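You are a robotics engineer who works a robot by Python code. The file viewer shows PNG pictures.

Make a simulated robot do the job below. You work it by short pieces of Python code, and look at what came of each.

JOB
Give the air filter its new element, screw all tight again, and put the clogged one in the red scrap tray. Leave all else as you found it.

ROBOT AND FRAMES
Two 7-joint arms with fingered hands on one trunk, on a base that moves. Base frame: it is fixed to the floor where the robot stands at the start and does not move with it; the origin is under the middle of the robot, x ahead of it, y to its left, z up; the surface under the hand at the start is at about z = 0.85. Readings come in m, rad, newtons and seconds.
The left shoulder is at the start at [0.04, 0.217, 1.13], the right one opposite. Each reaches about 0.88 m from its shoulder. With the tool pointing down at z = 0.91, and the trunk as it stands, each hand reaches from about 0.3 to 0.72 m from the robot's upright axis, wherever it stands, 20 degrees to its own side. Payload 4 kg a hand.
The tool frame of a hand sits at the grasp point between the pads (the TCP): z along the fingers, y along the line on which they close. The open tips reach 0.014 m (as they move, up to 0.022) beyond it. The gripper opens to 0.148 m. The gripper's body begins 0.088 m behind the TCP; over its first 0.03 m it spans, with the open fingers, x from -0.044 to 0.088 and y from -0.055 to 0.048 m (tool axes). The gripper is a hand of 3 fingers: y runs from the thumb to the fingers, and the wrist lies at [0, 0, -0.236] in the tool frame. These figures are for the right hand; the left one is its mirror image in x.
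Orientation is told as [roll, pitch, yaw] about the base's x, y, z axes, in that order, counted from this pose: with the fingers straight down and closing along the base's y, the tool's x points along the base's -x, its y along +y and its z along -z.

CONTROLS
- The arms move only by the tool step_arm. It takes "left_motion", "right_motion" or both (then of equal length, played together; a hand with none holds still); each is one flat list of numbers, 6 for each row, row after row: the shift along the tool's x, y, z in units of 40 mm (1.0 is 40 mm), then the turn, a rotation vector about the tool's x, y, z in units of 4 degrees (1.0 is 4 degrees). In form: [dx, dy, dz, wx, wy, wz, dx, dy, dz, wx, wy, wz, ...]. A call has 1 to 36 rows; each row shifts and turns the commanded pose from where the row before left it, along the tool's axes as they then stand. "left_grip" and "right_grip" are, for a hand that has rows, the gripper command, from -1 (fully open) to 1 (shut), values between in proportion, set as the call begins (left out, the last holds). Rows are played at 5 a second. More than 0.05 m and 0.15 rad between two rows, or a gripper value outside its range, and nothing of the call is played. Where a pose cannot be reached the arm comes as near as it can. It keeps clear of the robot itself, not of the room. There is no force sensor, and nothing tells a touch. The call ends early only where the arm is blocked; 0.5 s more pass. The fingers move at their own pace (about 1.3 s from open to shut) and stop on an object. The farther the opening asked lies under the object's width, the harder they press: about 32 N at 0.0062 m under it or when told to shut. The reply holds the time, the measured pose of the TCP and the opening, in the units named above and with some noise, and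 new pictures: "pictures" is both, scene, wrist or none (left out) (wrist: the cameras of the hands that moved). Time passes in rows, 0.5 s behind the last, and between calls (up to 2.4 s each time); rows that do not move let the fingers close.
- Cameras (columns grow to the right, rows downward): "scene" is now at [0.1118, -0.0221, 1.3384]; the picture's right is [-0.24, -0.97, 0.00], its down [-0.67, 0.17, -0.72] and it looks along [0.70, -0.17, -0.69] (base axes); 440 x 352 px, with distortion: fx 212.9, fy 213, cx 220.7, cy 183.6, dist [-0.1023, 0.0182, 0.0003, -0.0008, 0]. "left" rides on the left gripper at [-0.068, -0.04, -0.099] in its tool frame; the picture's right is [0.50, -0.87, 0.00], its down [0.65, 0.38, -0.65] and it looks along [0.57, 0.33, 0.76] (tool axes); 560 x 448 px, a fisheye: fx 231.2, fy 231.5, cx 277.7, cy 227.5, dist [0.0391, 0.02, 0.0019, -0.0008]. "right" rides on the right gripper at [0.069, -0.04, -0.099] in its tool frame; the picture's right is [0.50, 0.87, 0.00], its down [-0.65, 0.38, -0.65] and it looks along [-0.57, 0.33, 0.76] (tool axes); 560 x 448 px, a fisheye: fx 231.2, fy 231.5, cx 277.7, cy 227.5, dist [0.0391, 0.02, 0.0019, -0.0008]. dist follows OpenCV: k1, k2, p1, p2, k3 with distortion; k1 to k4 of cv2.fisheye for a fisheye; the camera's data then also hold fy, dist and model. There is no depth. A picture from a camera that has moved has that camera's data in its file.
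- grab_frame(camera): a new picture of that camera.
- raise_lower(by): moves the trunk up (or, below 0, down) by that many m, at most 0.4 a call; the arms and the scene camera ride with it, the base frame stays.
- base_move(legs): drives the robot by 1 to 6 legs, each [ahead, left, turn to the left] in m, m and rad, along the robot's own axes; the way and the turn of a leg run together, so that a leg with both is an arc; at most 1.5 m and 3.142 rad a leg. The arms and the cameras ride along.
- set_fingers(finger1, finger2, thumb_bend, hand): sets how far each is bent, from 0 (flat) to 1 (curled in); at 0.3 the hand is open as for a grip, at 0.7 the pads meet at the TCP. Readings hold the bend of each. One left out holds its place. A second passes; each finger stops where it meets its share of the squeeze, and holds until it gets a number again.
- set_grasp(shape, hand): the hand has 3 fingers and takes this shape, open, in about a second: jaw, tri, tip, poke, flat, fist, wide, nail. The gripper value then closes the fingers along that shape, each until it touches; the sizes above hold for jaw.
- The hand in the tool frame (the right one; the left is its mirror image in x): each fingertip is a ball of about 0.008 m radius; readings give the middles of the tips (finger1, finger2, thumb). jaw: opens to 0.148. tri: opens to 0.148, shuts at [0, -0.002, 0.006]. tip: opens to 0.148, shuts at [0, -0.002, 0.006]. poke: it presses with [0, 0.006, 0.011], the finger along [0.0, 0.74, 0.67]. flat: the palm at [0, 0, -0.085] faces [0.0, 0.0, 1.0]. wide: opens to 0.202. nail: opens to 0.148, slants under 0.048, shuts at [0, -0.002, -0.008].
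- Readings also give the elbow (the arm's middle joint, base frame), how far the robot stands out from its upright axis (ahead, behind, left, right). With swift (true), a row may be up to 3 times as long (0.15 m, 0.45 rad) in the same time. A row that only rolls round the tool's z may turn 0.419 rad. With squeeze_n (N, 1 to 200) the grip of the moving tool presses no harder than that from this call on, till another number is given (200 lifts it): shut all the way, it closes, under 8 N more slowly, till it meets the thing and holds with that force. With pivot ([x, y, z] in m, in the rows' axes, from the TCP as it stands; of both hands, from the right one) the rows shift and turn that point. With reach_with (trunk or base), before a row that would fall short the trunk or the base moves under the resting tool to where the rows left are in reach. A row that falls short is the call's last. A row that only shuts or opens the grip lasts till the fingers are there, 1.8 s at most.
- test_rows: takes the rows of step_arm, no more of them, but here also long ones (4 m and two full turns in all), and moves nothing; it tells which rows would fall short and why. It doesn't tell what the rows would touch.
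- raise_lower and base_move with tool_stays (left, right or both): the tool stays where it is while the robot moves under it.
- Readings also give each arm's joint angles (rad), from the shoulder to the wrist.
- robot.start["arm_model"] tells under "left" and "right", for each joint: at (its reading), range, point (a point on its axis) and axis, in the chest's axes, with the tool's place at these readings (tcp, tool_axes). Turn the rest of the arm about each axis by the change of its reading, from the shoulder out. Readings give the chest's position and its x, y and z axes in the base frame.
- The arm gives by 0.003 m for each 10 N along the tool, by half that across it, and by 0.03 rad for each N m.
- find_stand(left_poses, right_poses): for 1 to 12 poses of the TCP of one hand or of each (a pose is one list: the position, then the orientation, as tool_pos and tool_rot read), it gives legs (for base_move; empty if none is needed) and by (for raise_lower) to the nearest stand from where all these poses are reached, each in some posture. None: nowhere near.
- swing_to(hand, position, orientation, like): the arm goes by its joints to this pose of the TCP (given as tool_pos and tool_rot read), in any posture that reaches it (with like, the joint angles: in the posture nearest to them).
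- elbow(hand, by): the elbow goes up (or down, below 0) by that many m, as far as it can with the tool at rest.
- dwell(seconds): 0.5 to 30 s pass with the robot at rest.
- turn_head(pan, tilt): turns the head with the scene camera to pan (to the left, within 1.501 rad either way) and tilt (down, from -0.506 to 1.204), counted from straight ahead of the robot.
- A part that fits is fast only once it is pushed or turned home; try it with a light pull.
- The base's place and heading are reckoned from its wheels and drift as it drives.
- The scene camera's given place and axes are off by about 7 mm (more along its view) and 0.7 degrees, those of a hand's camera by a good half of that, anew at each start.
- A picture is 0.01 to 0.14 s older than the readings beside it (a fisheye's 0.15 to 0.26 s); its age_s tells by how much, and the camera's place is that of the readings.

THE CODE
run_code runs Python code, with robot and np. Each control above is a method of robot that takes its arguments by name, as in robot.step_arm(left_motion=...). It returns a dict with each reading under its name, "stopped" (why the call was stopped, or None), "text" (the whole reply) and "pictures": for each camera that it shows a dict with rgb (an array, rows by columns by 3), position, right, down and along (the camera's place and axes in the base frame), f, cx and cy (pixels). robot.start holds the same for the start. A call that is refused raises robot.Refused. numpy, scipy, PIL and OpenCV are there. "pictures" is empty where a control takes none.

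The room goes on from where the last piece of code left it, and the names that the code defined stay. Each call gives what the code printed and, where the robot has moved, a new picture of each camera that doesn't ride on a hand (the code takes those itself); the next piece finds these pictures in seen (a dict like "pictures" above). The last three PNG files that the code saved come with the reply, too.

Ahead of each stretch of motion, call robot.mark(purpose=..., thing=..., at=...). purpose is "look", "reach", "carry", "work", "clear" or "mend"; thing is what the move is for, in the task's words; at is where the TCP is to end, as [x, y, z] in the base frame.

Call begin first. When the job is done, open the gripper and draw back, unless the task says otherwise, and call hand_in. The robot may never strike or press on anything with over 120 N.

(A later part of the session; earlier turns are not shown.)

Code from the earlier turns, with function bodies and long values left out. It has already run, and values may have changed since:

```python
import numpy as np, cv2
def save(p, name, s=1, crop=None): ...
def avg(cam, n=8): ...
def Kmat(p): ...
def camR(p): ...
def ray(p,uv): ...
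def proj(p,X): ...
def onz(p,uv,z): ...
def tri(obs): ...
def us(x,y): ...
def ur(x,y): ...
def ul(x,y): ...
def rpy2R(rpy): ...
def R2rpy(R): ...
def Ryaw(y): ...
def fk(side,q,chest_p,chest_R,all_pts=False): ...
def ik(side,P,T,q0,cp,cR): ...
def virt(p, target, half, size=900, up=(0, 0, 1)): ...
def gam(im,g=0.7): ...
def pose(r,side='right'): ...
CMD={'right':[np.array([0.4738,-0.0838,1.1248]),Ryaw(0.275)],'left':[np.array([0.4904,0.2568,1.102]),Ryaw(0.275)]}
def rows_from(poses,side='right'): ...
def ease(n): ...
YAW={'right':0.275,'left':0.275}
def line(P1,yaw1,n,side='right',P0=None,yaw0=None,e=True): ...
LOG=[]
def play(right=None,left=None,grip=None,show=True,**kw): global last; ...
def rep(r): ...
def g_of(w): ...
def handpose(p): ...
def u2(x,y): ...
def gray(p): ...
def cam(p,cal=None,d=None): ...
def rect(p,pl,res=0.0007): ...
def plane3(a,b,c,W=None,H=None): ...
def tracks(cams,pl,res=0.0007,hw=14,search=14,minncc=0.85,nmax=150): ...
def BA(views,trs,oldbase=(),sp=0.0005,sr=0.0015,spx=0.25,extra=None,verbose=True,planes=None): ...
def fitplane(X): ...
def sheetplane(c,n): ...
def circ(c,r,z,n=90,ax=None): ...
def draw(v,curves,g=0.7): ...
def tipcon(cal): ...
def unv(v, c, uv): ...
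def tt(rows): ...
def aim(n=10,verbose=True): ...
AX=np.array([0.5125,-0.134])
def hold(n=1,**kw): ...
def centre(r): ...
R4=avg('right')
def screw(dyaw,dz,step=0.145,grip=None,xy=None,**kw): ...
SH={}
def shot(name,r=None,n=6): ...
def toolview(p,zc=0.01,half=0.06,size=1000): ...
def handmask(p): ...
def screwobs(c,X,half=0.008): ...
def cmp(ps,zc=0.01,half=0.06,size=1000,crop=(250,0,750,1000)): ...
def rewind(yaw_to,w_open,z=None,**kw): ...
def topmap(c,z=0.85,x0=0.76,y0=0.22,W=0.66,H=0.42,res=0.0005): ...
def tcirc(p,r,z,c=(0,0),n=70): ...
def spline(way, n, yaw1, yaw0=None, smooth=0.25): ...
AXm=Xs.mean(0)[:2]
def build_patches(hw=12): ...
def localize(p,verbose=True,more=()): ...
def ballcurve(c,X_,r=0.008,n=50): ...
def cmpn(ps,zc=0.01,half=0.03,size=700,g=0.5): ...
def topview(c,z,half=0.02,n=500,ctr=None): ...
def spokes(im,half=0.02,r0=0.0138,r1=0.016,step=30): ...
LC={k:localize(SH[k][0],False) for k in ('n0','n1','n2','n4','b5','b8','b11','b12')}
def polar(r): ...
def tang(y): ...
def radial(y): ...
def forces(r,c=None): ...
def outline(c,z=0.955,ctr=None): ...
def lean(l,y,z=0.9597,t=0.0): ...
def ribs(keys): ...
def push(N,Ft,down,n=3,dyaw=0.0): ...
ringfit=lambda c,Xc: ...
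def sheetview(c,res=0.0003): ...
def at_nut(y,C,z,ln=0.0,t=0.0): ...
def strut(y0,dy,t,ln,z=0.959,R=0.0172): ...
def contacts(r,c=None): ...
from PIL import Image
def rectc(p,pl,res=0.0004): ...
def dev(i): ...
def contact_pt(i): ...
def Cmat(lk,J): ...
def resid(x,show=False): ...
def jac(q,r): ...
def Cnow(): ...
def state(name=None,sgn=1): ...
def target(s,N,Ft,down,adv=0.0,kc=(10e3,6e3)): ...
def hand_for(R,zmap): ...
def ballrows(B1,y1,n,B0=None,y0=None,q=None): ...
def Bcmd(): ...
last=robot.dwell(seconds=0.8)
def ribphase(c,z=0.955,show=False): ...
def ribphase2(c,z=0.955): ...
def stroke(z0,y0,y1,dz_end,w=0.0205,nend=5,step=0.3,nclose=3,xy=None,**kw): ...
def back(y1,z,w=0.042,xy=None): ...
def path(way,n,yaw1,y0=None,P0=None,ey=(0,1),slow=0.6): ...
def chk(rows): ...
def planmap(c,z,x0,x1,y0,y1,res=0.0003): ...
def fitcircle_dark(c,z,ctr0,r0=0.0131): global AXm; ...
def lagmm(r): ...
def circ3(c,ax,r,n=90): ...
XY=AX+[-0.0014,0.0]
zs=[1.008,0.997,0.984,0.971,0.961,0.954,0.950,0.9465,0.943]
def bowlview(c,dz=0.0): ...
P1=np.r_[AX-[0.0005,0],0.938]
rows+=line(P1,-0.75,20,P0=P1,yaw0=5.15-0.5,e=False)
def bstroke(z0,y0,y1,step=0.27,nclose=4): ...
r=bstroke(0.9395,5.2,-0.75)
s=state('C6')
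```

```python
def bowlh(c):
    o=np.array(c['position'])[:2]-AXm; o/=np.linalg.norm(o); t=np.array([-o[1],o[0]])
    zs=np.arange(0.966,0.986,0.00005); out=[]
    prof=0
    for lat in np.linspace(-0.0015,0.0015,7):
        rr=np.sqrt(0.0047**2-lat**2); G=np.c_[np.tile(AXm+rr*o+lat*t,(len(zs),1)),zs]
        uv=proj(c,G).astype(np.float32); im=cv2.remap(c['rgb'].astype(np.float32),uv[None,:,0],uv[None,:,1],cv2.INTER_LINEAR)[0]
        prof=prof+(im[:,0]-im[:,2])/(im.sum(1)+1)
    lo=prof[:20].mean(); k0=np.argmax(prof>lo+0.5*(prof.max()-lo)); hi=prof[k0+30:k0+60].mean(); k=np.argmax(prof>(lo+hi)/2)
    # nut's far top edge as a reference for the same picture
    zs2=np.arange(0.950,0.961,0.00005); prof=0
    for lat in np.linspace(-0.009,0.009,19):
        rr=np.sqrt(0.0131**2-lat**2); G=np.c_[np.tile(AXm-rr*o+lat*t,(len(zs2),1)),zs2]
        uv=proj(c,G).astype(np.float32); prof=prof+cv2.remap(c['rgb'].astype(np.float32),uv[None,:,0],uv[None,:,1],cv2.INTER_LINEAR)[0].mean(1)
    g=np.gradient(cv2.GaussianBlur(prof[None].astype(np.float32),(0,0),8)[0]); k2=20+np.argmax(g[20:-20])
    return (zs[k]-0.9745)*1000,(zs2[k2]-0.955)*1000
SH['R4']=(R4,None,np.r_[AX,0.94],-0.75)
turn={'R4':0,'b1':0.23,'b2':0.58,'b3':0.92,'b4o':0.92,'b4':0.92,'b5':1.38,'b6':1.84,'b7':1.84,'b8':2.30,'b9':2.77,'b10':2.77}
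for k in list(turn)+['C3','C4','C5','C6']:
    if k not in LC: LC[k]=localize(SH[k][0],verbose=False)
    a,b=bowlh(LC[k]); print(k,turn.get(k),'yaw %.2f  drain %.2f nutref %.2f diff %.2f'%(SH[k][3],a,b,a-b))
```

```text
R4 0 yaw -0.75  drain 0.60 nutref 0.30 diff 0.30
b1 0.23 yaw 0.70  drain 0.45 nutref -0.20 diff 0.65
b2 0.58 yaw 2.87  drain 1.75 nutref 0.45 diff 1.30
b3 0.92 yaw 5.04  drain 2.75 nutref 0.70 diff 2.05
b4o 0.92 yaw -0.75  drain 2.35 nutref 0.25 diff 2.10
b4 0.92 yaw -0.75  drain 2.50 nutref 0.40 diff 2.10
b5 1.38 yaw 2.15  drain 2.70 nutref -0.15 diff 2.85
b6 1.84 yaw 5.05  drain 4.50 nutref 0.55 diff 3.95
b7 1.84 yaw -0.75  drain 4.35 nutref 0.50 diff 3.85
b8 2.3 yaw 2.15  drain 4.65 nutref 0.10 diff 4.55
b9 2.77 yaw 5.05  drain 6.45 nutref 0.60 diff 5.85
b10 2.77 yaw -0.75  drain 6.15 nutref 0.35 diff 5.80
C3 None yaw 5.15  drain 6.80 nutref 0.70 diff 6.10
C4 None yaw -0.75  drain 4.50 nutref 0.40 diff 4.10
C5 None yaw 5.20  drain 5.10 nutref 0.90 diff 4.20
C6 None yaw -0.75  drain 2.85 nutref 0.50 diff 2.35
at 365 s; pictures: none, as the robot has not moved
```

```python
r=back(5.2,0.938,w=0.066,xy=AX-[0.0005,0])
s=state('C7'); LC['C7']=c=localize(s['p']); print(bowlh(c))
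P0=np.r_[AX-[0.0005,0],0.938]; P1=P0-[0,0,0.0028]
rows=[(P0,5.2)]*3+[(P1,5.2)]+line(P1,-0.75,23,P0=P1,yaw0=5.2,e=False)
r=play(rows,grip=1.0); print(polar(r))
s=state('C8'); LC['C8']=c=localize(s['p']); a,b=bowlh(c); print(a,b,a-b)
Image.fromarray(np.hstack([bowlview(LC['C8'],0.0),bowlview(LC['R4'],0.0)])).save('a.png')
```

```text
t 369.4 stopped None | P [ 0.5143 -0.1328  0.9356] yaw cmd 5.200 dP mm [ 2.3  1.2 -2.4] dR [ 0.002 -0.001  0.002]
   w 0.0664 bend [0.52, 0.52, 0.52] tips [[0.0364, 0.0205, 0.0062], [-0.0355, 0.0198, 0.0061], [0.0005, -0.041, 0.0046]] q [1.95, 0.93, -1.932, 2.059, -1.918, 1.702, -2.798]
thumb: R 39.1 ang 0 zmap 0.9291 rho 41.0 tz 4.6 b 0.52 | on nut: N -13 Ft(ccw) -3 down -9 |F| 16 | thumb radial -13 | dP [ 2.2  0.1 -0.3]
loc: n 33 screws [0.8, 0.41, 0.91] [0.37 0.12] med 0.09 | hand [ 0.5147 -0.1344  0.9347] tilt [0.0031 0.0006] yaw -1.0968 | hand-axis mm [ 0.81 -0.3 ]
(np.float64(3.049999999998665), np.float64(0.7499999999993623))
t 376.3 stopped None | P [ 0.514  -0.1332  0.9339] yaw cmd -0.750 dP mm [ 2.   0.8 -1.3] dR [0.002 0.002 0.   ]
   w 0.044 bend [0.59, 0.6, 0.58] tips [[0.0248, 0.0134, 0.0051], [-0.0227, 0.0137, 0.0046], [-0.0002, -0.0278, 0.0048]] q [1.365, 0.923, -1.162, 2.059, -2.429, 2.33, 2.845]
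[(28.2, -0.8, 5.1), (26.5, -0.5, 4.6), (27.8, -0.2, 4.8)]
thumb: R 25.5 ang 4 zmap 0.9253 rho 27.8 tz 4.8 b 0.58 | on nut: N -19 Ft(ccw) -15 down -16 |F| 29 | thumb radial -20 | dP [ 3.1  0.5 -1.2]
loc: n 26 screws [0.47, 0.46, 0.8, 0.91] [0.25 0.06] med 0.07 | hand [ 0.5148 -0.1338  0.9317] tilt [0.0004 0.0046] yaw -0.7347 | hand-axis mm [0.89 0.27]
0.9999999999988907 0.4999999999993898 0.49999999999950084
at 376 s; pictures: scene, a.png
```

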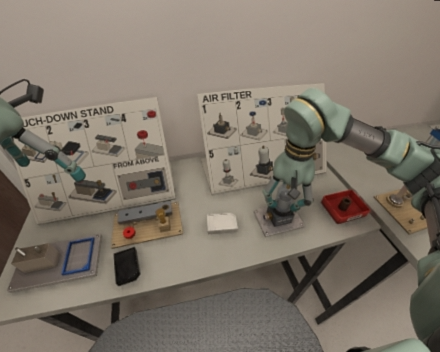

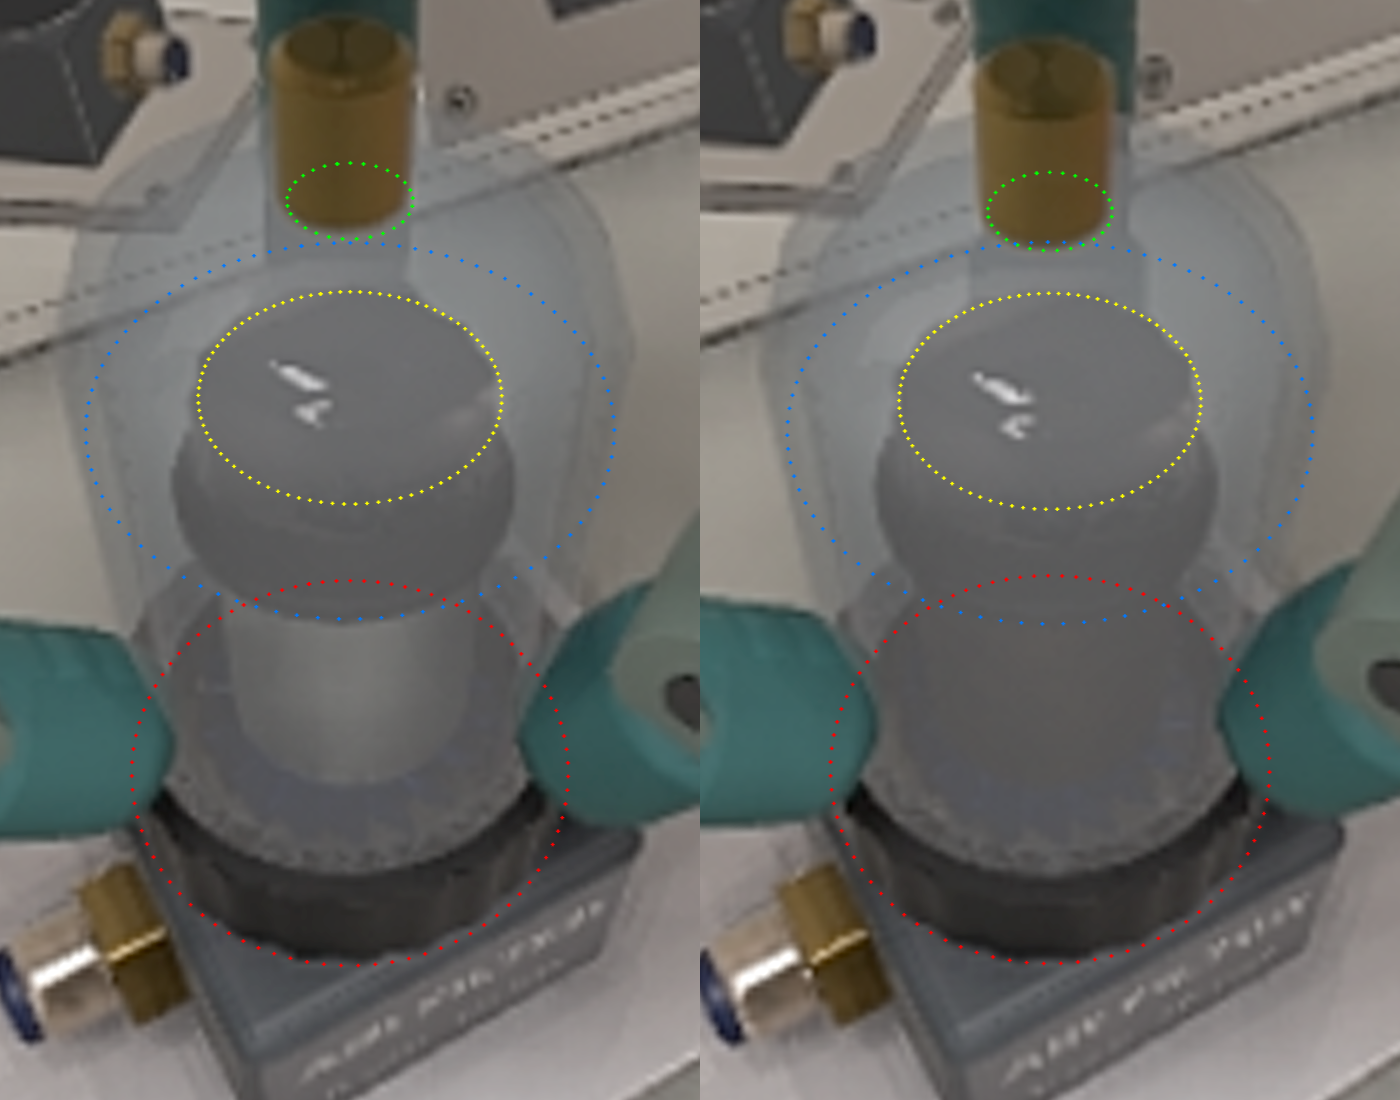

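```python
print(CMD, YAW)
print(polar(last)); print(last['text'][:1500])
for r,c,y in LOG[-8:]:
    print(np.round(c,4),round(y,3),polar(r),np.round(r['right_joints'][-1],3) if 'right_joints' in r else list(r.keys()))
```

```text
{'right': [array([ 0.512 , -0.134 ,  0.9352]), array([[-0.7317,  0.6816,  0.    ],
       [ 0.6816,  0.7317,  0.    ],
       [ 0.    ,  0.    , -1.    ]])], 'left': [array([0.37 , 0.345, 1.12 ]), array([[-0.9624, -0.2715,  0.    ],
       [-0.2715,  0.9624,  0.    ],
       [ 0.    ,  0.    , -1.    ]])]} {'right': np.float64(-0.75), 'left': np.float64(0.275)}
[(28.2, -0.8, 5.1), (26.5, -0.5, 4.6), (27.8, -0.2, 4.8)]
t: 376.3
left_tool_pos: [0.3666, 0.3451, 1.12]
left_tool_rot: [0.0, 0.002, 0.273]
left_grip_width: 0.1481
left_shape: jaw
left_bend: [0.3, 0.3, 0.3]
left_fingertips: [[-0.0717, 0.0411, 0.0064], [0.0703, 0.0407, 0.0051], [0.0001, -0.0828, 0.0062]]
left_joint angles: [2.236, 0.812, -1.747, 1.869, -1.798, 2.154, -1.258]
left_elbow: [0.1485, 0.5172, 1.2982]
right_tool_pos: [0.514, -0.1332, 0.9339]
right_tool_rot: [0.0, 0.003, -0.75]
right_grip_width: 0.044
right_shape: jaw
right_bend: [0.59, 0.6, 0.58]
right_fingertips: [[0.0248, 0.0134, 0.0051], [-0.0227, 0.0137, 0.0046], [-0.0002, -0.0278, 0.0048]]
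right_joint angles: [1.365, 0.923, -1.162, 2.059, -2.429, 2.33, 2.845]
right_elbow: [0.4322, -0.3926, 1.0985]
right joints allow a turn about the tool's z of: [0.524, -6.109]
trunk travel left (down, up): [-0.302, 0.204]
robot x, y, heading: [0.0283, 0.0016, 0.275]
stands out: [0.513, 0.276, 0.532, 0.565]
chest position: [0.0332, 0.0055, 1.1332]
chest axes: [[0.9625, 0.2713, -0.0041], [-0.2714, 0.9625, -0.0001], [0.0039, 0.0012, 1.0]]
head pan, tilt: [-0.244, 0.761]
[ 0.562  -0.02    0.8935] 4.54 [(28.7, -0.5, 6.1), (28.3, 1.0, 6.4), (27.6, 0.6, 5.8)] ['stopped', 'text', 't', 'left_tool_pos', 'left_tool_rot', 'left_grip_width', 'left_shape', 'left_bend', 'left_fingertips', 'left_joint angles', 'left_elbow', 'right_tool_pos', 'right_tool_rot', 'right_grip_width', 'right_shape', 'right_bend', 'right_fingertips', 'right_joint angles', 'right_elbow', "right joints allow a turn about the tool's z of", 'trunk travel left (down, up)', 'robot x, y, heading', 'stands out', 'chest position', 'chest axes', 'head pan, tilt', 'pictures']
[ 0.5125 -0.134   1.014 ] 5.2 [(28.2, 0.0, 4.9), (28.0, -0.1, 4.3), (25.1, 0.0, 5.0)] ['stopped', 'text', 't', 'left_tool_pos', 'left_tool_rot', 'left_grip_width', 'left_shape', 'left_bend', 'left_fingertips', 'left_joint angles', 'left_elbow', 'right_tool_pos', 'right_tool_rot', 'right_grip_width', 'right_shape', 'right_bend', 'right_fingertips', 'right_joint angles', 'right_elbow', "right joints allow a turn about the tool's z of", 'trunk travel left (down, up)', 'robot x, y, heading', 'stands out', 'chest position', 'chest axes', 'head pan, tilt', 'pictures']
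[ 0.5111 -0.134   0.9425] 5.15 [(28.2, 0.0, 4.9), (28.0, -0.1, 4.3), (25.1, 0.0, 5.0)] ['stopped', 'text', 't', 'left_tool_pos', 'left_tool_rot', 'left_grip_width', 'left_shape', 'left_bend', 'left_fingertips', 'left_joint angles', 'left_elbow', 'right_tool_pos', 'right_tool_rot', 'right_grip_width', 'right_shape', 'right_bend', 'right_fingertips', 'right_joint angles', 'right_elbow', "right joints allow a turn about the tool's z of", 'trunk travel left (down, up)', 'robot x, y, heading', 'stands out', 'chest position', 'chest axes', 'head pan, tilt', 'pictures']
[ 0.512 -0.134  0.938] -0.75 [(28.2, 0.0, 4.9), (28.0, -0.1, 4.3), (25.9, -0.6, 5.5)] ['stopped', 'text', 't', 'left_tool_pos', 'left_tool_rot', 'left_grip_width', 'left_shape', 'left_bend', 'left_fingertips', 'left_joint angles', 'left_elbow', 'right_tool_pos', 'right_tool_rot', 'right_grip_width', 'right_shape', 'right_bend', 'right_fingertips', 'right_joint angles', 'right_elbow', "right joints allow a turn about the tool's z of", 'trunk travel left (down, up)', 'robot x, y, heading', 'stands out', 'chest position', 'chest axes', 'head pan, tilt', 'pictures']
[ 0.512 -0.134  0.94 ] 5.2 [(41.6, 0.4, 5.5), (41.3, 0.1, 6.2), (41.2, -0.2, 6.3)] ['stopped', 'text', 't', 'left_tool_pos', 'left_tool_rot', 'left_grip_width', 'left_shape', 'left_bend', 'left_fingertips', 'left_joint angles', 'left_elbow', 'right_tool_pos', 'right_tool_rot', 'right_grip_width', 'right_shape', 'right_bend', 'right_fingertips', 'right_joint angles', 'right_elbow', "right joints allow a turn about the tool's z of", 'trunk travel left (down, up)', 'robot x, y, heading', 'stands out', 'chest position', 'chest axes', 'head pan, tilt', 'pictures']
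[ 0.512  -0.134   0.9395] -0.75 [(28.1, -1.4, 4.5), (27.1, -0.6, 5.4), (28.6, -0.4, 4.7)] ['stopped', 'text', 't', 'left_tool_pos', 'left_tool_rot', 'left_grip_width', 'left_shape', 'left_bend', 'left_fingertips', 'left_joint angles', 'left_elbow', 'right_tool_pos', 'right_tool_rot', 'right_grip_width', 'right_shape', 'right_bend', 'right_fingertips', 'right_joint angles', 'right_elbow', "right joints allow a turn about the tool's z of", 'trunk travel left (down, up)', 'robot x, y, heading', 'stands out', 'chest position', 'chest axes', 'head pan, tilt', 'pictures']
[ 0.512 -0.134  0.938] 5.2 [(41.8, -0.4, 6.2), (40.6, 0.6, 6.1), (41.0, 0.5, 4.6)] ['stopped', 'text', 't', 'left_tool_pos', 'left_tool_rot', 'left_grip_width', 'left_shape', 'left_bend', 'left_fingertips', 'left_joint angles', 'left_elbow', 'right_tool_pos', 'right_tool_rot', 'right_grip_width', 'right_shape', 'right_bend', 'right_fingertips', 'right_joint angles', 'right_elbow', "right joints allow a turn about the tool's z of", 'trunk travel left (down, up)', 'robot x, y, heading', 'stands out', 'chest position', 'chest axes', 'head pan, tilt', 'pictures']
[ 0.512  -0.134   0.9352] -0.75 [(28.2, -0.8, 5.1), (26.5, -0.5, 4.6), (27.8, -0.2, 4.8)] ['stopped', 'text', 't', 'left_tool_pos', 'left_tool_rot', 'left_grip_width', 'left_shape', 'left_bend', 'left_fingertips', 'left_joint angles', 'left_elbow', 'right_tool_pos', 'right_tool_rot', 'right_grip_width', 'right_shape', 'right_bend', 'right_fingertips', 'right_joint angles', 'right_elbow', "right joints allow a turn about the tool's z of", 'trunk travel left (down, up)', 'robot x, y, heading', 'stands out', 'chest position', 'chest axes', 'head pan, tilt', 'pictures']
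at 376 s; pictures: none, as the robot has not moved
```

```python
print(len(LOG))
for r,c,y in LOG[:16]:
    print(r['t'],np.round(c,4),round(y,3),np.round(r['right_tool_rot'],3),polar(r))
s=state('b3'); c=localize(s['p']); a,b=bowlh(c); print(a,b,a-b)
save(bowlview(c),'bv.png') if False else None
```

```text
149
5.0 [ 0.51  -0.137  1.05 ] -0.6 [-0.003  0.005 -0.597] [(58.1, 0.4, 6.6), (58.2, -0.2, 5.8), (58.2, -0.3, 5.6)]
7.2 [ 0.5125 -0.134   0.94  ] -0.75 [-0.007  0.    -0.749] [(42.7, 1.0, 5.9), (43.7, -0.7, 6.1), (43.7, -0.4, 6.0)]
8.9 [ 0.5125 -0.134   0.94  ] -0.75 [-0.008 -0.001 -0.749] [(27.6, -0.4, 5.0), (28.8, 1.5, 5.2), (27.1, 0.0, 4.7)]
11.5 [ 0.5125 -0.134   0.9405] 0.7 [0.    0.001 0.697] [(29.6, -0.8, 4.6), (28.0, -0.9, 4.7), (27.1, 0.0, 4.7)]
15.2 [ 0.5125 -0.134   0.9415] 2.87 [-0.002 -0.001  2.871] [(28.6, 1.0, 5.1), (28.0, -0.9, 4.7), (27.1, 0.0, 4.7)]
18.9 [ 0.5125 -0.134   0.9425] 5.04 [-0.004  0.001 -1.24 ] [(28.6, 1.0, 5.1), (28.0, -0.9, 4.7), (27.1, 0.0, 4.7)]
19.5 [ 0.5125 -0.134   0.9455] 5.04 [-0.006  0.001 -1.242] [(28.6, 1.0, 5.1), (28.0, -0.9, 4.7), (27.1, 0.0, 4.7)]
24.2 [ 0.5125 -0.134   0.9455] -0.75 [ 0.    -0.003 -0.75 ] [(41.7, -0.2, 5.9), (41.7, -0.5, 5.7), (42.1, -0.3, 6.0)]
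26.6 [ 0.5125 -0.134   0.9455] -0.75 [ 0.002  0.    -0.749] [(28.1, -0.2, 5.0), (27.6, -0.4, 5.2), (27.0, 0.9, 5.0)]
31.2 [ 0.5125 -0.134   0.9485] 2.15 [ 0.004 -0.002  2.154] [(28.1, -0.2, 5.0), (27.6, -0.4, 5.2), (28.2, 0.2, 5.3)]
35.8 [ 0.5125 -0.134   0.9492] 5.05 [-0.004 -0.001 -1.229] [(28.1, -0.2, 5.0), (27.6, -0.4, 5.2), (28.2, 0.2, 5.3)]
39.8 [ 0.5125 -0.134   0.9455] -0.75 [ 0.     0.002 -0.746] [(42.6, -0.8, 6.8), (42.6, -0.7, 6.4), (42.1, -0.3, 6.6)]
41.5 [ 0.5125 -0.134   0.9455] -0.75 [-0.001  0.    -0.743] [(28.1, 0.1, 5.7), (29.7, -0.6, 4.7), (27.0, -0.3, 5.0)]
46.2 [ 0.5125 -0.134   0.9495] 2.15 [0.002 0.003 2.158] [(28.1, 0.1, 5.7), (28.4, 0.1, 4.2), (27.0, -0.3, 5.0)]
51.0 [ 0.5125 -0.134   0.9502] 5.05 [-0.003  0.002 -1.23 ] [(28.1, 0.1, 5.7), (28.4, 0.1, 4.2), (27.0, -0.3, 5.0)]
55.0 [ 0.5125 -0.134   0.9455] -0.75 [-0.003 -0.001 -0.743] [(41.7, -0.4, 6.3), (41.5, -0.1, 6.1), (42.4, -0.4, 6.3)]
thumb: R 25.5 ang 4 zmap 0.9253 rho 27.8 tz 4.8 b 0.58 | on nut: N -19 Ft(ccw) -15 down -16 |F| 29 | thumb radial -20 | dP [ 3.1  0.5 -1.2]
loc: n 26 screws [0.46, 0.48, 0.8, 0.91] [0.25 0.06] med 0.07 | hand [ 0.5148 -0.1338  0.9317] tilt [0.0004 0.0046] yaw -0.7347 | hand-axis mm [0.88 0.27]
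0.9999999999988907 0.4999999999993898 0.49999999999950084
at 376 s; pictures: none, as the robot has not moved
```

```python
robot.mark(purpose='work',thing='filter bowl',at=[0.512,-0.134,0.937])
r=back(3.9,0.937,w=0.066,xy=AX-[0.0005,0]); print(polar(r))
r=bstroke(0.937,3.9,3.2,step=0.24); print(polar(r))
s=state('b4'); c=localize(s['p']); a,b=bowlh(c); print(a,b,a-b)
save(s['p'],'h.png',2); save(bowlview(c),'bv.png')
```

```text
t 379.8 stopped None | P [ 0.5136 -0.1349  0.933 ] yaw cmd 3.900 dP mm [ 1.6 -0.9 -4. ] dR [0.001 0.001 0.   ]
   w 0.0656 bend [0.52, 0.52, 0.52] tips [[0.0362, 0.0195, 0.0065], [-0.0347, 0.0213, 0.0055], [0.0002, -0.0413, 0.0063]] q [1.848, 0.948, -1.81, 2.059, -1.993, 1.787, -1.525]
[(41.1, -1.2, 6.5), (40.7, -1.1, 5.5), (41.3, 0.2, 6.3)]
t 383.3 stopped None | P [ 0.5139 -0.1345  0.9343] yaw cmd 3.200 dP mm [ 1.9 -0.5 -2.7] dR [-0.     0.005  0.009]
   w 0.0431 bend [0.6, 0.6, 0.58] tips [[0.0236, 0.0132, 0.0054], [-0.0229, 0.015, 0.0045], [-0.0004, -0.0289, 0.0051]] q [1.784, 0.953, -1.73, 2.059, -2.04, 1.852, -0.859]
[(27.0, -0.4, 5.4), (27.3, -1.5, 4.5), (28.9, -0.4, 5.1)]
thumb: R 28.8 ang -3 zmap 0.9253 rho 28.9 tz 5.1 b 0.58 | on nut: N 7 Ft(ccw) 21 down -20 |F| 30 | thumb radial 6 | dP [ 2.4 -0.1 -2.6]
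loc: n 0 screws [0.9, 0.8, 0.69] [0.11 0.12] med 0.12 | hand [ 0.5148 -0.1343  0.9323] tilt [-0.0012  0.0045] yaw -3.0717 | hand-axis mm [ 0.85 -0.29]
0.7499999999989182 0.6999999999993678 0.049999999999550404
at 383 s; pictures: scene, h.png, bv.png
```

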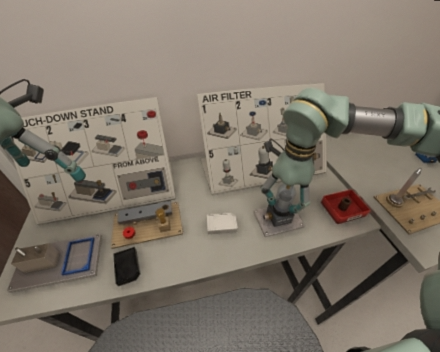

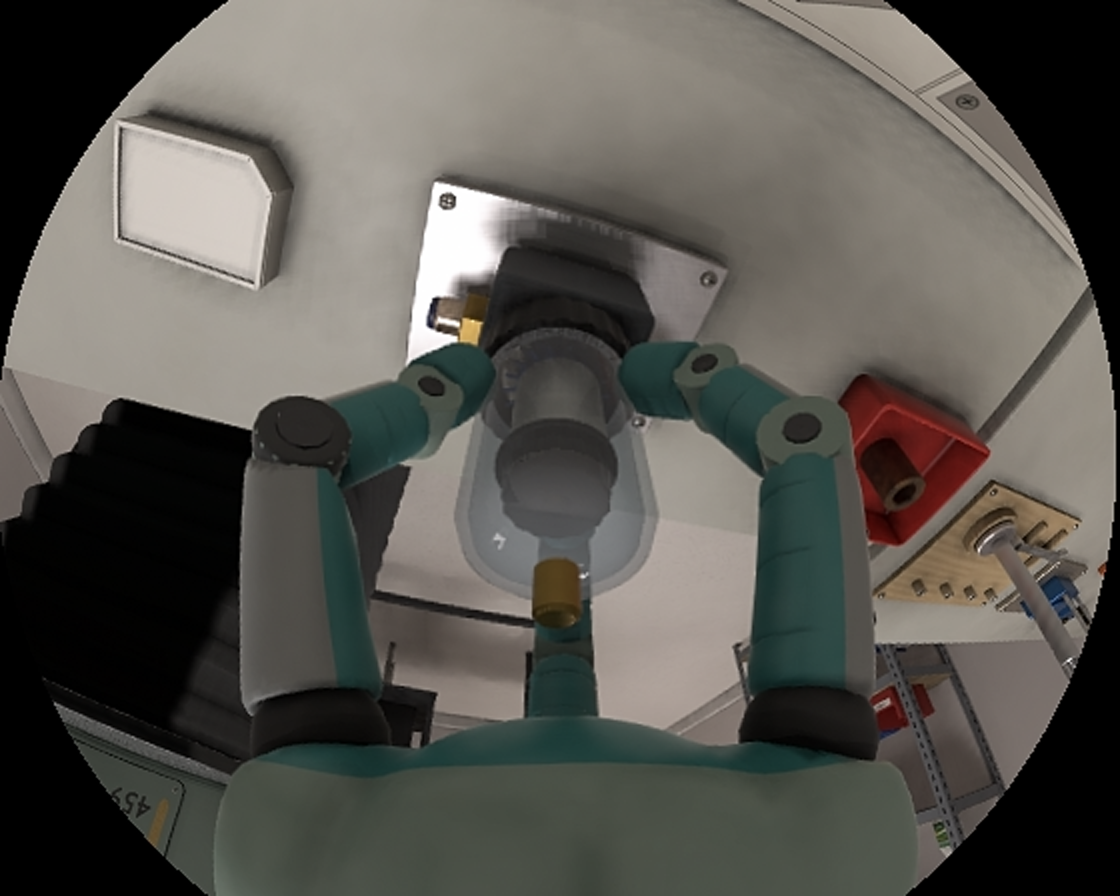

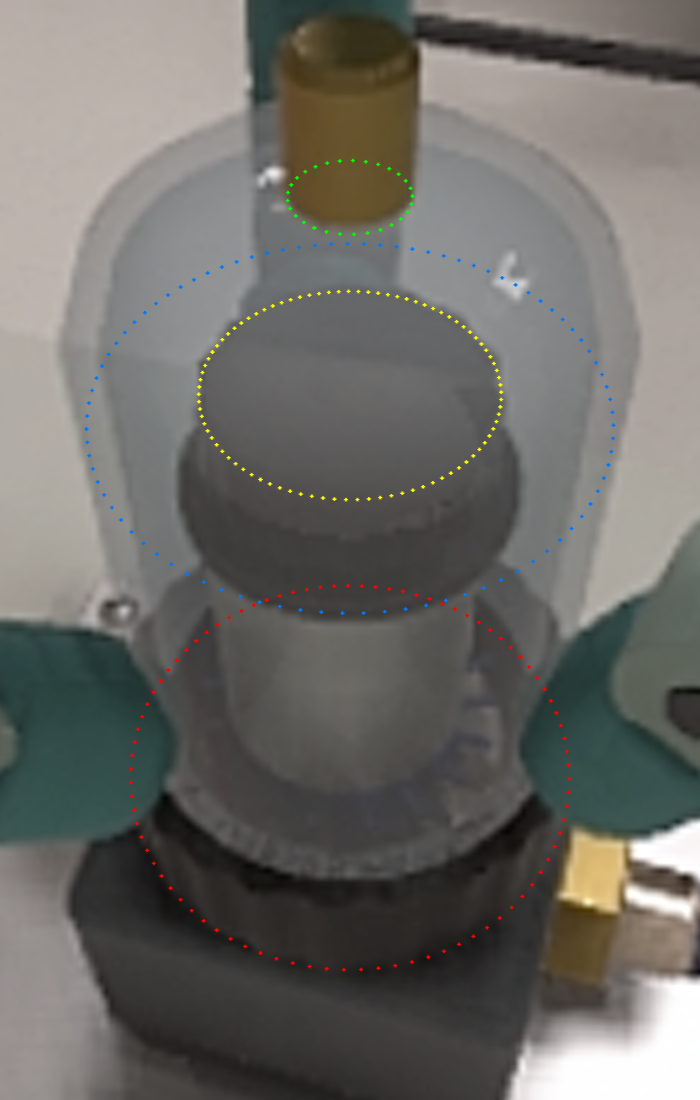

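```python
def unwrap(c,R=0.027,z0=0.885,z1=0.925,span=70,ref=None):
    o=np.array(c['position'])[:2]-AXm; a0=np.arctan2(o[1],o[0]) if ref is None else ref
    an=a0+np.radians(np.arange(-span,span,0.125)); zs=np.arange(z1,z0,-0.0001)
    A,Z=np.meshgrid(an,zs); G=np.c_[AXm[0]+R*np.cos(A).ravel(),AXm[1]+R*np.sin(A).ravel(),Z.ravel()]
    uv=proj(c,G).astype(np.float32).reshape(*A.shape,2)
    return cv2.remap(c['rgb'].astype(np.float32),uv[...,0],uv[...,1],cv2.INTER_CUBIC),a0
C4=c
u,a0=unwrap(c); print(a0)
Image.fromarray(np.clip(255*(np.clip(u,0,255)/110)**0.8,0,255).astype(np.uint8)).save('u.png')
```

```text
0.5898557167009081
at 383 s; pictures: u.png
```

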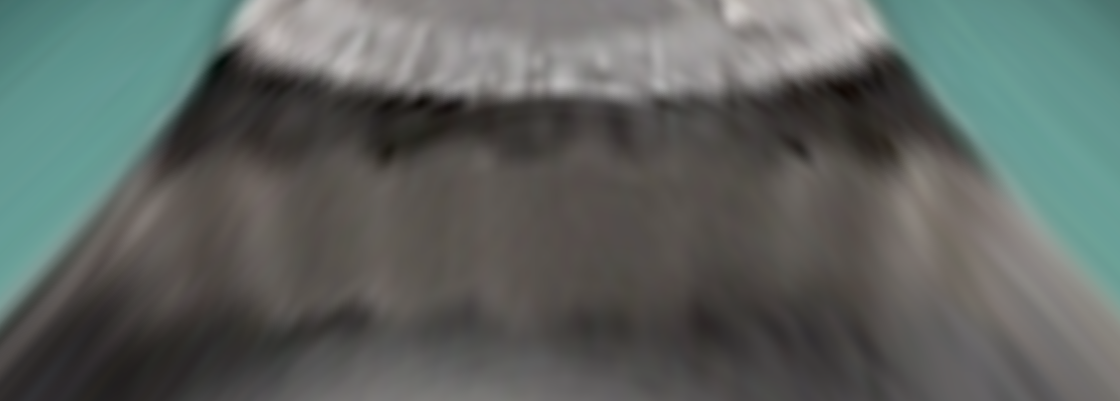

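```python
r=screw(-0.2,0.0,step=0.1); print(polar(r))
s=state('b5'); c=localize(s['p']); a,b=bowlh(c); print(a,b,a-b)
C5=c
def g8(u): return np.clip(255*(np.clip(u,0,255)/110)**0.8,0,255).astype(np.uint8)
u4,a4=unwrap(C4); u5,a5=unwrap(C5); print(np.degrees(a5-a4))
Image.fromarray(np.vstack([g8(u4)[60:350],g8(u5)[60:350]])).save('u.png')
```

```text
t 384.3 stopped None | P [ 0.5135 -0.1345  0.9344] yaw cmd 3.000 dP mm [ 1.5 -0.5 -2.6] dR [-0.001  0.005  0.015]
   w 0.043 bend [0.6, 0.6, 0.58] tips [[0.0236, 0.0132, 0.0054], [-0.0229, 0.015, 0.0045], [-0.0004, -0.0289, 0.0051]] q [1.766, 0.955, -1.703, 2.063, -2.054, 1.869, -0.667]
[(27.0, -0.4, 5.4), (27.3, -1.5, 4.5), (28.9, -0.4, 5.1)]
thumb: R 27.9 ang 1 zmap 0.9254 rho 28.9 tz 5.1 b 0.58 | on nut: N 2 Ft(ccw) 10 down -13 |F| 16 | thumb radial 2 | dP [ 0.6 -1.2 -2.6]
loc: n 0 screws [0.87, 0.86] [0.21 0.64] med 0.43 | hand [ 0.5141 -0.1346  0.9323] tilt [0.0009 0.0017] yaw 3.0194 | hand-axis mm [ 0.22 -0.49]
0.8999999999989017 0.9499999999993403 -0.05000000000043858
-10.87874494221054
at 384 s; pictures: scene, u.png
```

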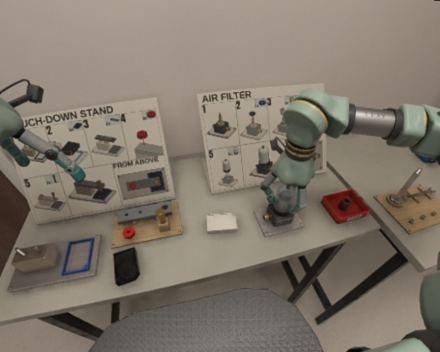

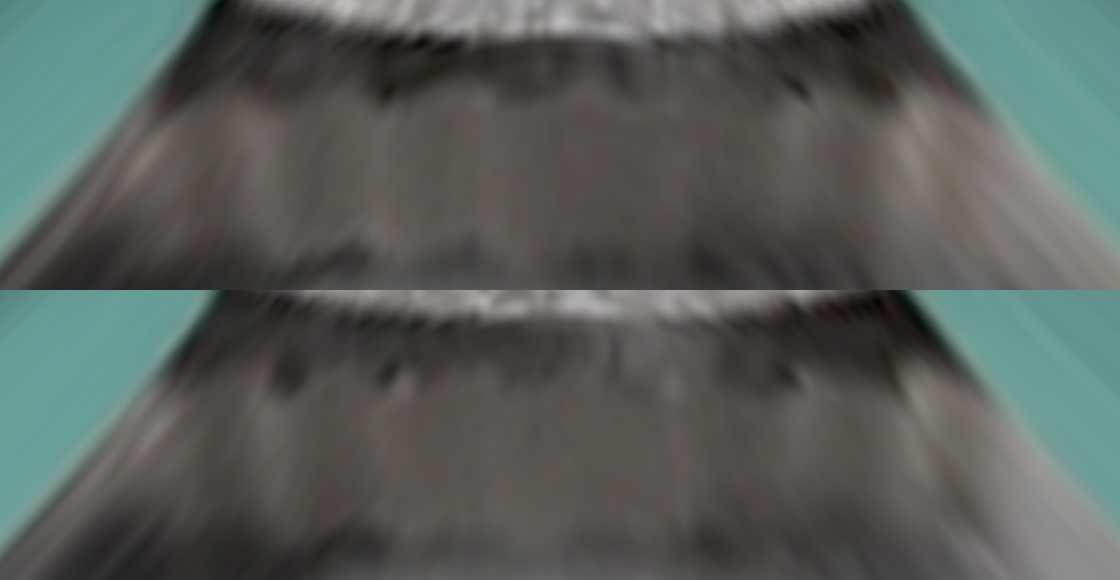

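```python
r=screw(-0.2,0.0,step=0.1); print(polar(r))
s=state('b6'); c=localize(s['p']); a,b=bowlh(c); print(a,b,a-b)
C6=c
u6,a6=unwrap(C6); print(np.degrees(a6-a5))
Image.fromarray(np.vstack([g8(u4)[60:350],g8(u5)[60:350],g8(u6)[60:350]])).save('u.png')
save(s['p'],'h.png',4,crop=(200,110,360,260))
```

```text
t 385.4 stopped None | P [ 0.512  -0.1338  0.9339] yaw cmd 2.800 dP mm [ 0.   0.2 -3.1] dR [0.002 0.    0.015]
   w 0.043 bend [0.6, 0.6, 0.58] tips [[0.0236, 0.0132, 0.0054], [-0.0238, 0.0151, 0.0054], [-0.0004, -0.0289, 0.0051]] q [1.745, 0.958, -1.676, 2.065, -2.072, 1.887, -0.475]
[(27.0, -0.4, 5.4), (28.2, -1.2, 5.4), (28.9, -0.4, 5.1)]
thumb: R 28.0 ang -2 zmap 0.9254 rho 28.9 tz 5.1 b 0.58 | on nut: N 6 Ft(ccw) 15 down -15 |F| 22 | thumb radial 5 | dP [ 1.6 -1.6 -2.6]
loc: n 0 screws [0.91, 0.87] [0.33 0.38] med 0.35 | hand [ 0.5139 -0.1346  0.9319] tilt [ 0.0033 -0.0009] yaw 2.8225 | hand-axis mm [-0.02 -0.51]
0.49999999999894573 0.4999999999993898 -4.440892098500626e-13
-11.368191968349368
at 385 s; pictures: scene, u.png, h.png
```

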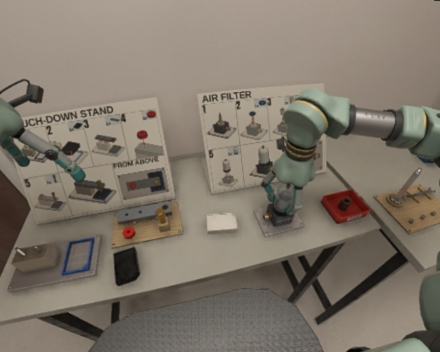

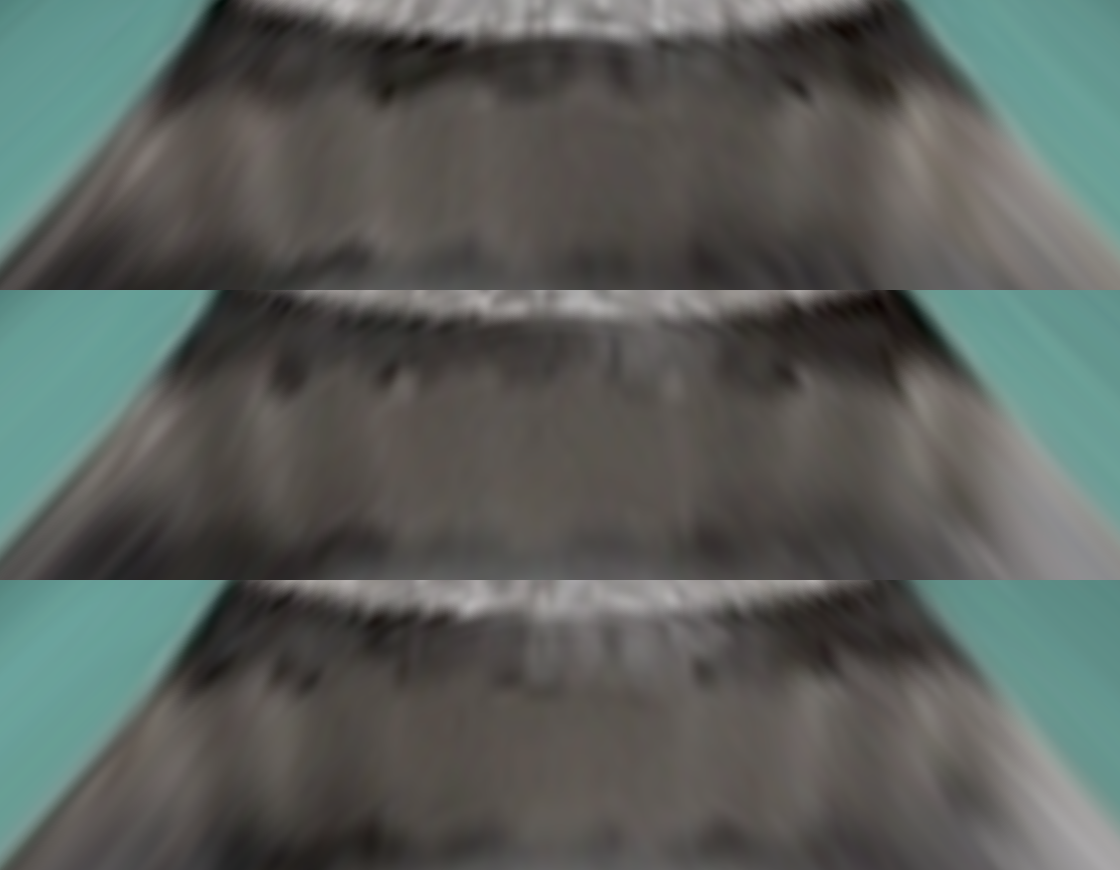

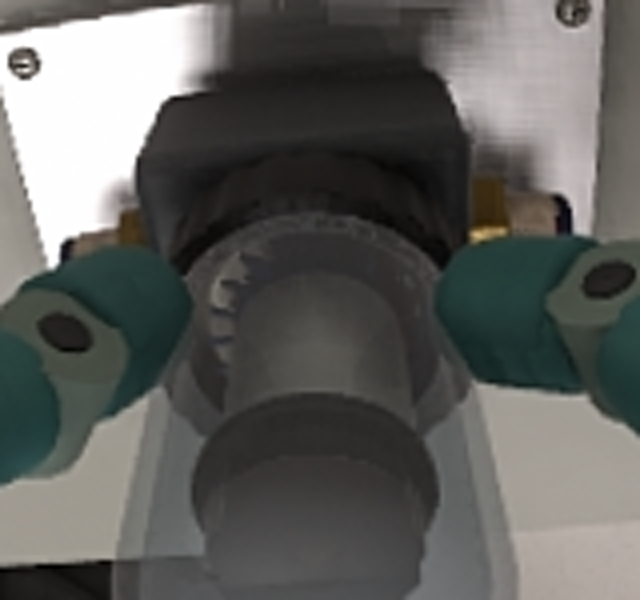

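```python
def bands(c,R=0.027):
    u,a0=unwrap(c,R=R,span=45); g=u.mean(2); g=g-cv2.GaussianBlur(g,(0,0),sigmaX=70,sigmaY=0.1)
    return g,a0
ims=[]
for C in (C4,C5,C6):
    g,a0=bands(C); ims.append(np.clip(128+g[90:360]*14,0,255).astype(np.uint8))
    an=np.arange(-45,45,0.125); w=np.hanning(len(an))**0.5
    for nm,(r0,r1) in dict(top=(130,165),mid=(175,280),bot=(295,330)).items():
        pr=g[r0:r1].mean(0)*w
        Ns=np.arange(16,40,0.5); F=np.array([np.sum(pr*np.exp(-1j*np.radians(an)*N)) for N in Ns])/w.sum()
        k=np.argmax(abs(F)); 
        print(nm,'N',Ns[k],'amp %.2f'%abs(F[k]),' '.join('N%d ph %.1f amp %.2f'%(N,-np.degrees(np.angle(F[list(Ns).index(N)]))/N,abs(F[list(Ns).index(N)])) for N in (24,28)))
    print('a0',np.degrees(a0))
Image.fromarray(np.vstack(ims)).save('u.png')
```

```text
top N 24.0 amp 1.56 N24 ph 2.5 amp 1.56 N28 ph 1.2 amp 0.67
mid N 21.5 amp 0.74 N24 ph -5.8 amp 0.25 N28 ph 2.9 amp 0.67
bot N 23.0 amp 1.43 N24 ph -4.6 amp 1.38 N28 ph 6.4 amp 0.43
a0 33.79624308862638
top N 25.0 amp 1.05 N24 ph 2.1 amp 0.93 N28 ph 2.3 amp 0.53
mid N 22.0 amp 0.61 N24 ph -3.6 amp 0.31 N28 ph 3.5 amp 0.57
bot N 23.5 amp 1.17 N24 ph -3.6 amp 1.16 N28 ph -3.0 amp 0.27
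a0 22.91749814641584
top N 28.5 amp 0.89 N24 ph -0.8 amp 0.17 N28 ph -0.0 amp 0.87
mid N 21.5 amp 0.67 N24 ph -1.3 amp 0.25 N28 ph 4.4 amp 0.56
bot N 23.5 amp 1.52 N24 ph -2.2 amp 1.51 N28 ph -1.5 amp 0.41
a0 11.549306178066471
at 385 s; pictures: u.png
```

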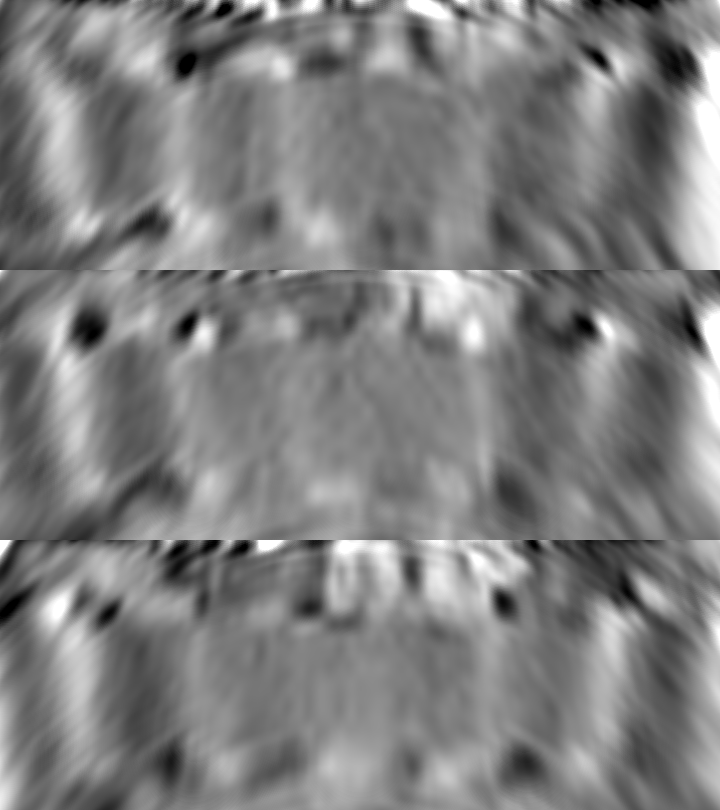

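```python
def phase(C):
    g,a0=bands(C); an=np.arange(-45,45,0.125); w=np.hanning(len(an))**0.5; out=[]
    for nm,(r0,r1) in dict(top=(130,165),bot=(295,330)).items():
        F=np.sum(g[r0:r1].mean(0)*w*np.exp(-1j*np.radians(an)*24))/w.sum(); out.append((nm,round(float(-np.degrees(np.angle(F))/24),1),round(float(abs(F)),2)))
    return np.degrees(a0).round(1),out,np.clip(128+g[90:360]*14,0,255).astype(np.uint8)
r=screw(-0.2,0.0,step=0.1); print(polar(r))
s=state('b7'); c=localize(s['p']); a,b=bowlh(c); print(a,b,a-b)
C7=c
o=[phase(C) for C in (C5,C6,C7)]
for q in o: print(q[:2])
Image.fromarray(np.vstack([q[2] for q in o])).save('u.png')
save(s['p'],'h.png',4,crop=(200,110,360,260))
```

```text
t 386.4 stopped None | P [ 0.5114 -0.1348  0.9335] yaw cmd 2.600 dP mm [-0.6 -0.8 -3.5] dR [0.003 0.004 0.03 ]
   w 0.0422 bend [0.6, 0.6, 0.58] tips [[0.0273, 0.0095, 0.0043], [-0.0208, 0.0155, 0.005], [-0.0004, -0.0275, 0.0051]] q [1.728, 0.96, -1.651, 2.066, -2.082, 1.908, -0.293]
[(28.4, -5.4, 4.3), (25.8, -3.0, 5.0), (27.5, -0.4, 5.1)]
thumb: R 27.0 ang 2 zmap 0.9259 rho 27.5 tz 5.1 b 0.58 | on nut: N 4 Ft(ccw) 5 down -9 |F| 11 | thumb radial 4 | dP [ 0.  -0.6 -2.1]
loc: n 0 screws [0.88, 0.87] [0.31 0.55] med 0.43 | hand [ 0.513  -0.1342  0.9323] tilt [0.0029 0.0025] yaw 2.6332 | hand-axis mm [-0.89 -0.18]
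0.5499999999989402 0.5999999999993788 -0.05000000000043858
(np.float64(22.9), [('top', 2.1, 0.93), ('bot', -3.6, 1.16)])
(np.float64(11.5), [('top', -0.8, 0.17), ('bot', -2.2, 1.51)])
(np.float64(0.9), [('top', 5.3, 0.65), ('bot', 5.7, 1.38)])
at 386 s; pictures: scene, u.png, h.png
```

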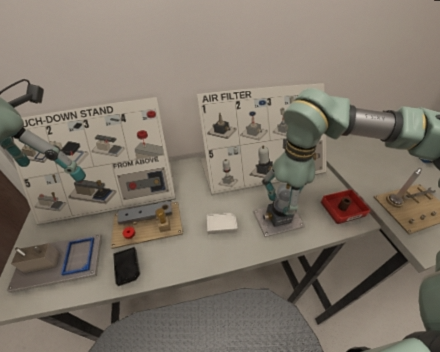

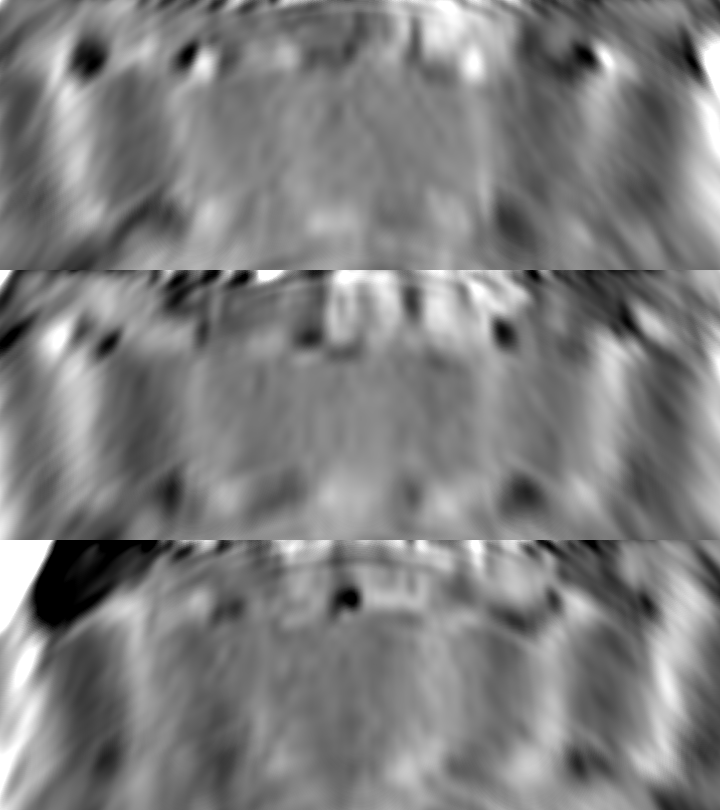

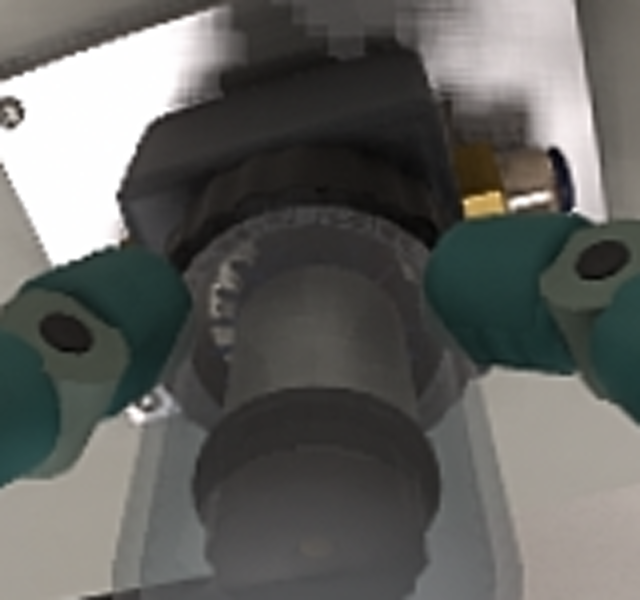

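```python
r=screw(-0.14,0.0,step=0.07); print(polar(r))
s=state('b8'); c=localize(s['p']); a,b=bowlh(c); print(a,b,a-b)
C8=c
o=[phase(C) for C in (C6,C7,C8)]
for q in o: print(q[:2], 'world phase', round((q[0]+q[1][1][1])%15,1))
Image.fromarray(np.vstack([q[2] for q in o])).save('u.png')
save(s['p'],'h.png',4,crop=(200,110,360,260))
```

```text
t 387.5 stopped None | P [ 0.5124 -0.1332  0.9328] yaw cmd 2.460 dP mm [ 0.4  0.8 -4.2] dR [0.002 0.006 0.045]
   w 0.0422 bend [0.6, 0.61, 0.58] tips [[0.0265, 0.008, 0.0047], [-0.0208, 0.0155, 0.005], [-0.0004, -0.0275, 0.0051]] q [1.756, 0.956, -1.676, 2.063, -2.061, 1.895, -0.166]
[(26.9, -6.3, 4.7), (25.8, -3.0, 5.0), (27.5, -0.4, 5.1)]
thumb: R 27.8 ang 1 zmap 0.9259 rho 27.5 tz 5.1 b 0.58 | on nut: N 10 Ft(ccw) 8 down -13 |F| 18 | thumb radial 10 | dP [ 1.2 -0.5 -2.1]
loc: n 1 screws [0.87, 0.87, 0.51] [0.3  0.26] med 0.26 | hand [ 0.5136 -0.1338  0.9321] tilt [0.0034 0.004 ] yaw 2.5072 | hand-axis mm [-0.37  0.28]
0.24999999999897327 0.44999999999939533 -0.20000000000042206
(np.float64(11.5), [('top', -0.8, 0.17), ('bot', -2.2, 1.51)]) world phase 9.3
(np.float64(0.9), [('top', 5.3, 0.65), ('bot', 5.7, 1.38)]) world phase 6.6
(np.float64(-6.0), [('top', 4.7, 1.15), ('bot', -2.5, 1.0)]) world phase 6.5
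at 387 s; pictures: scene, u.png, h.png
```

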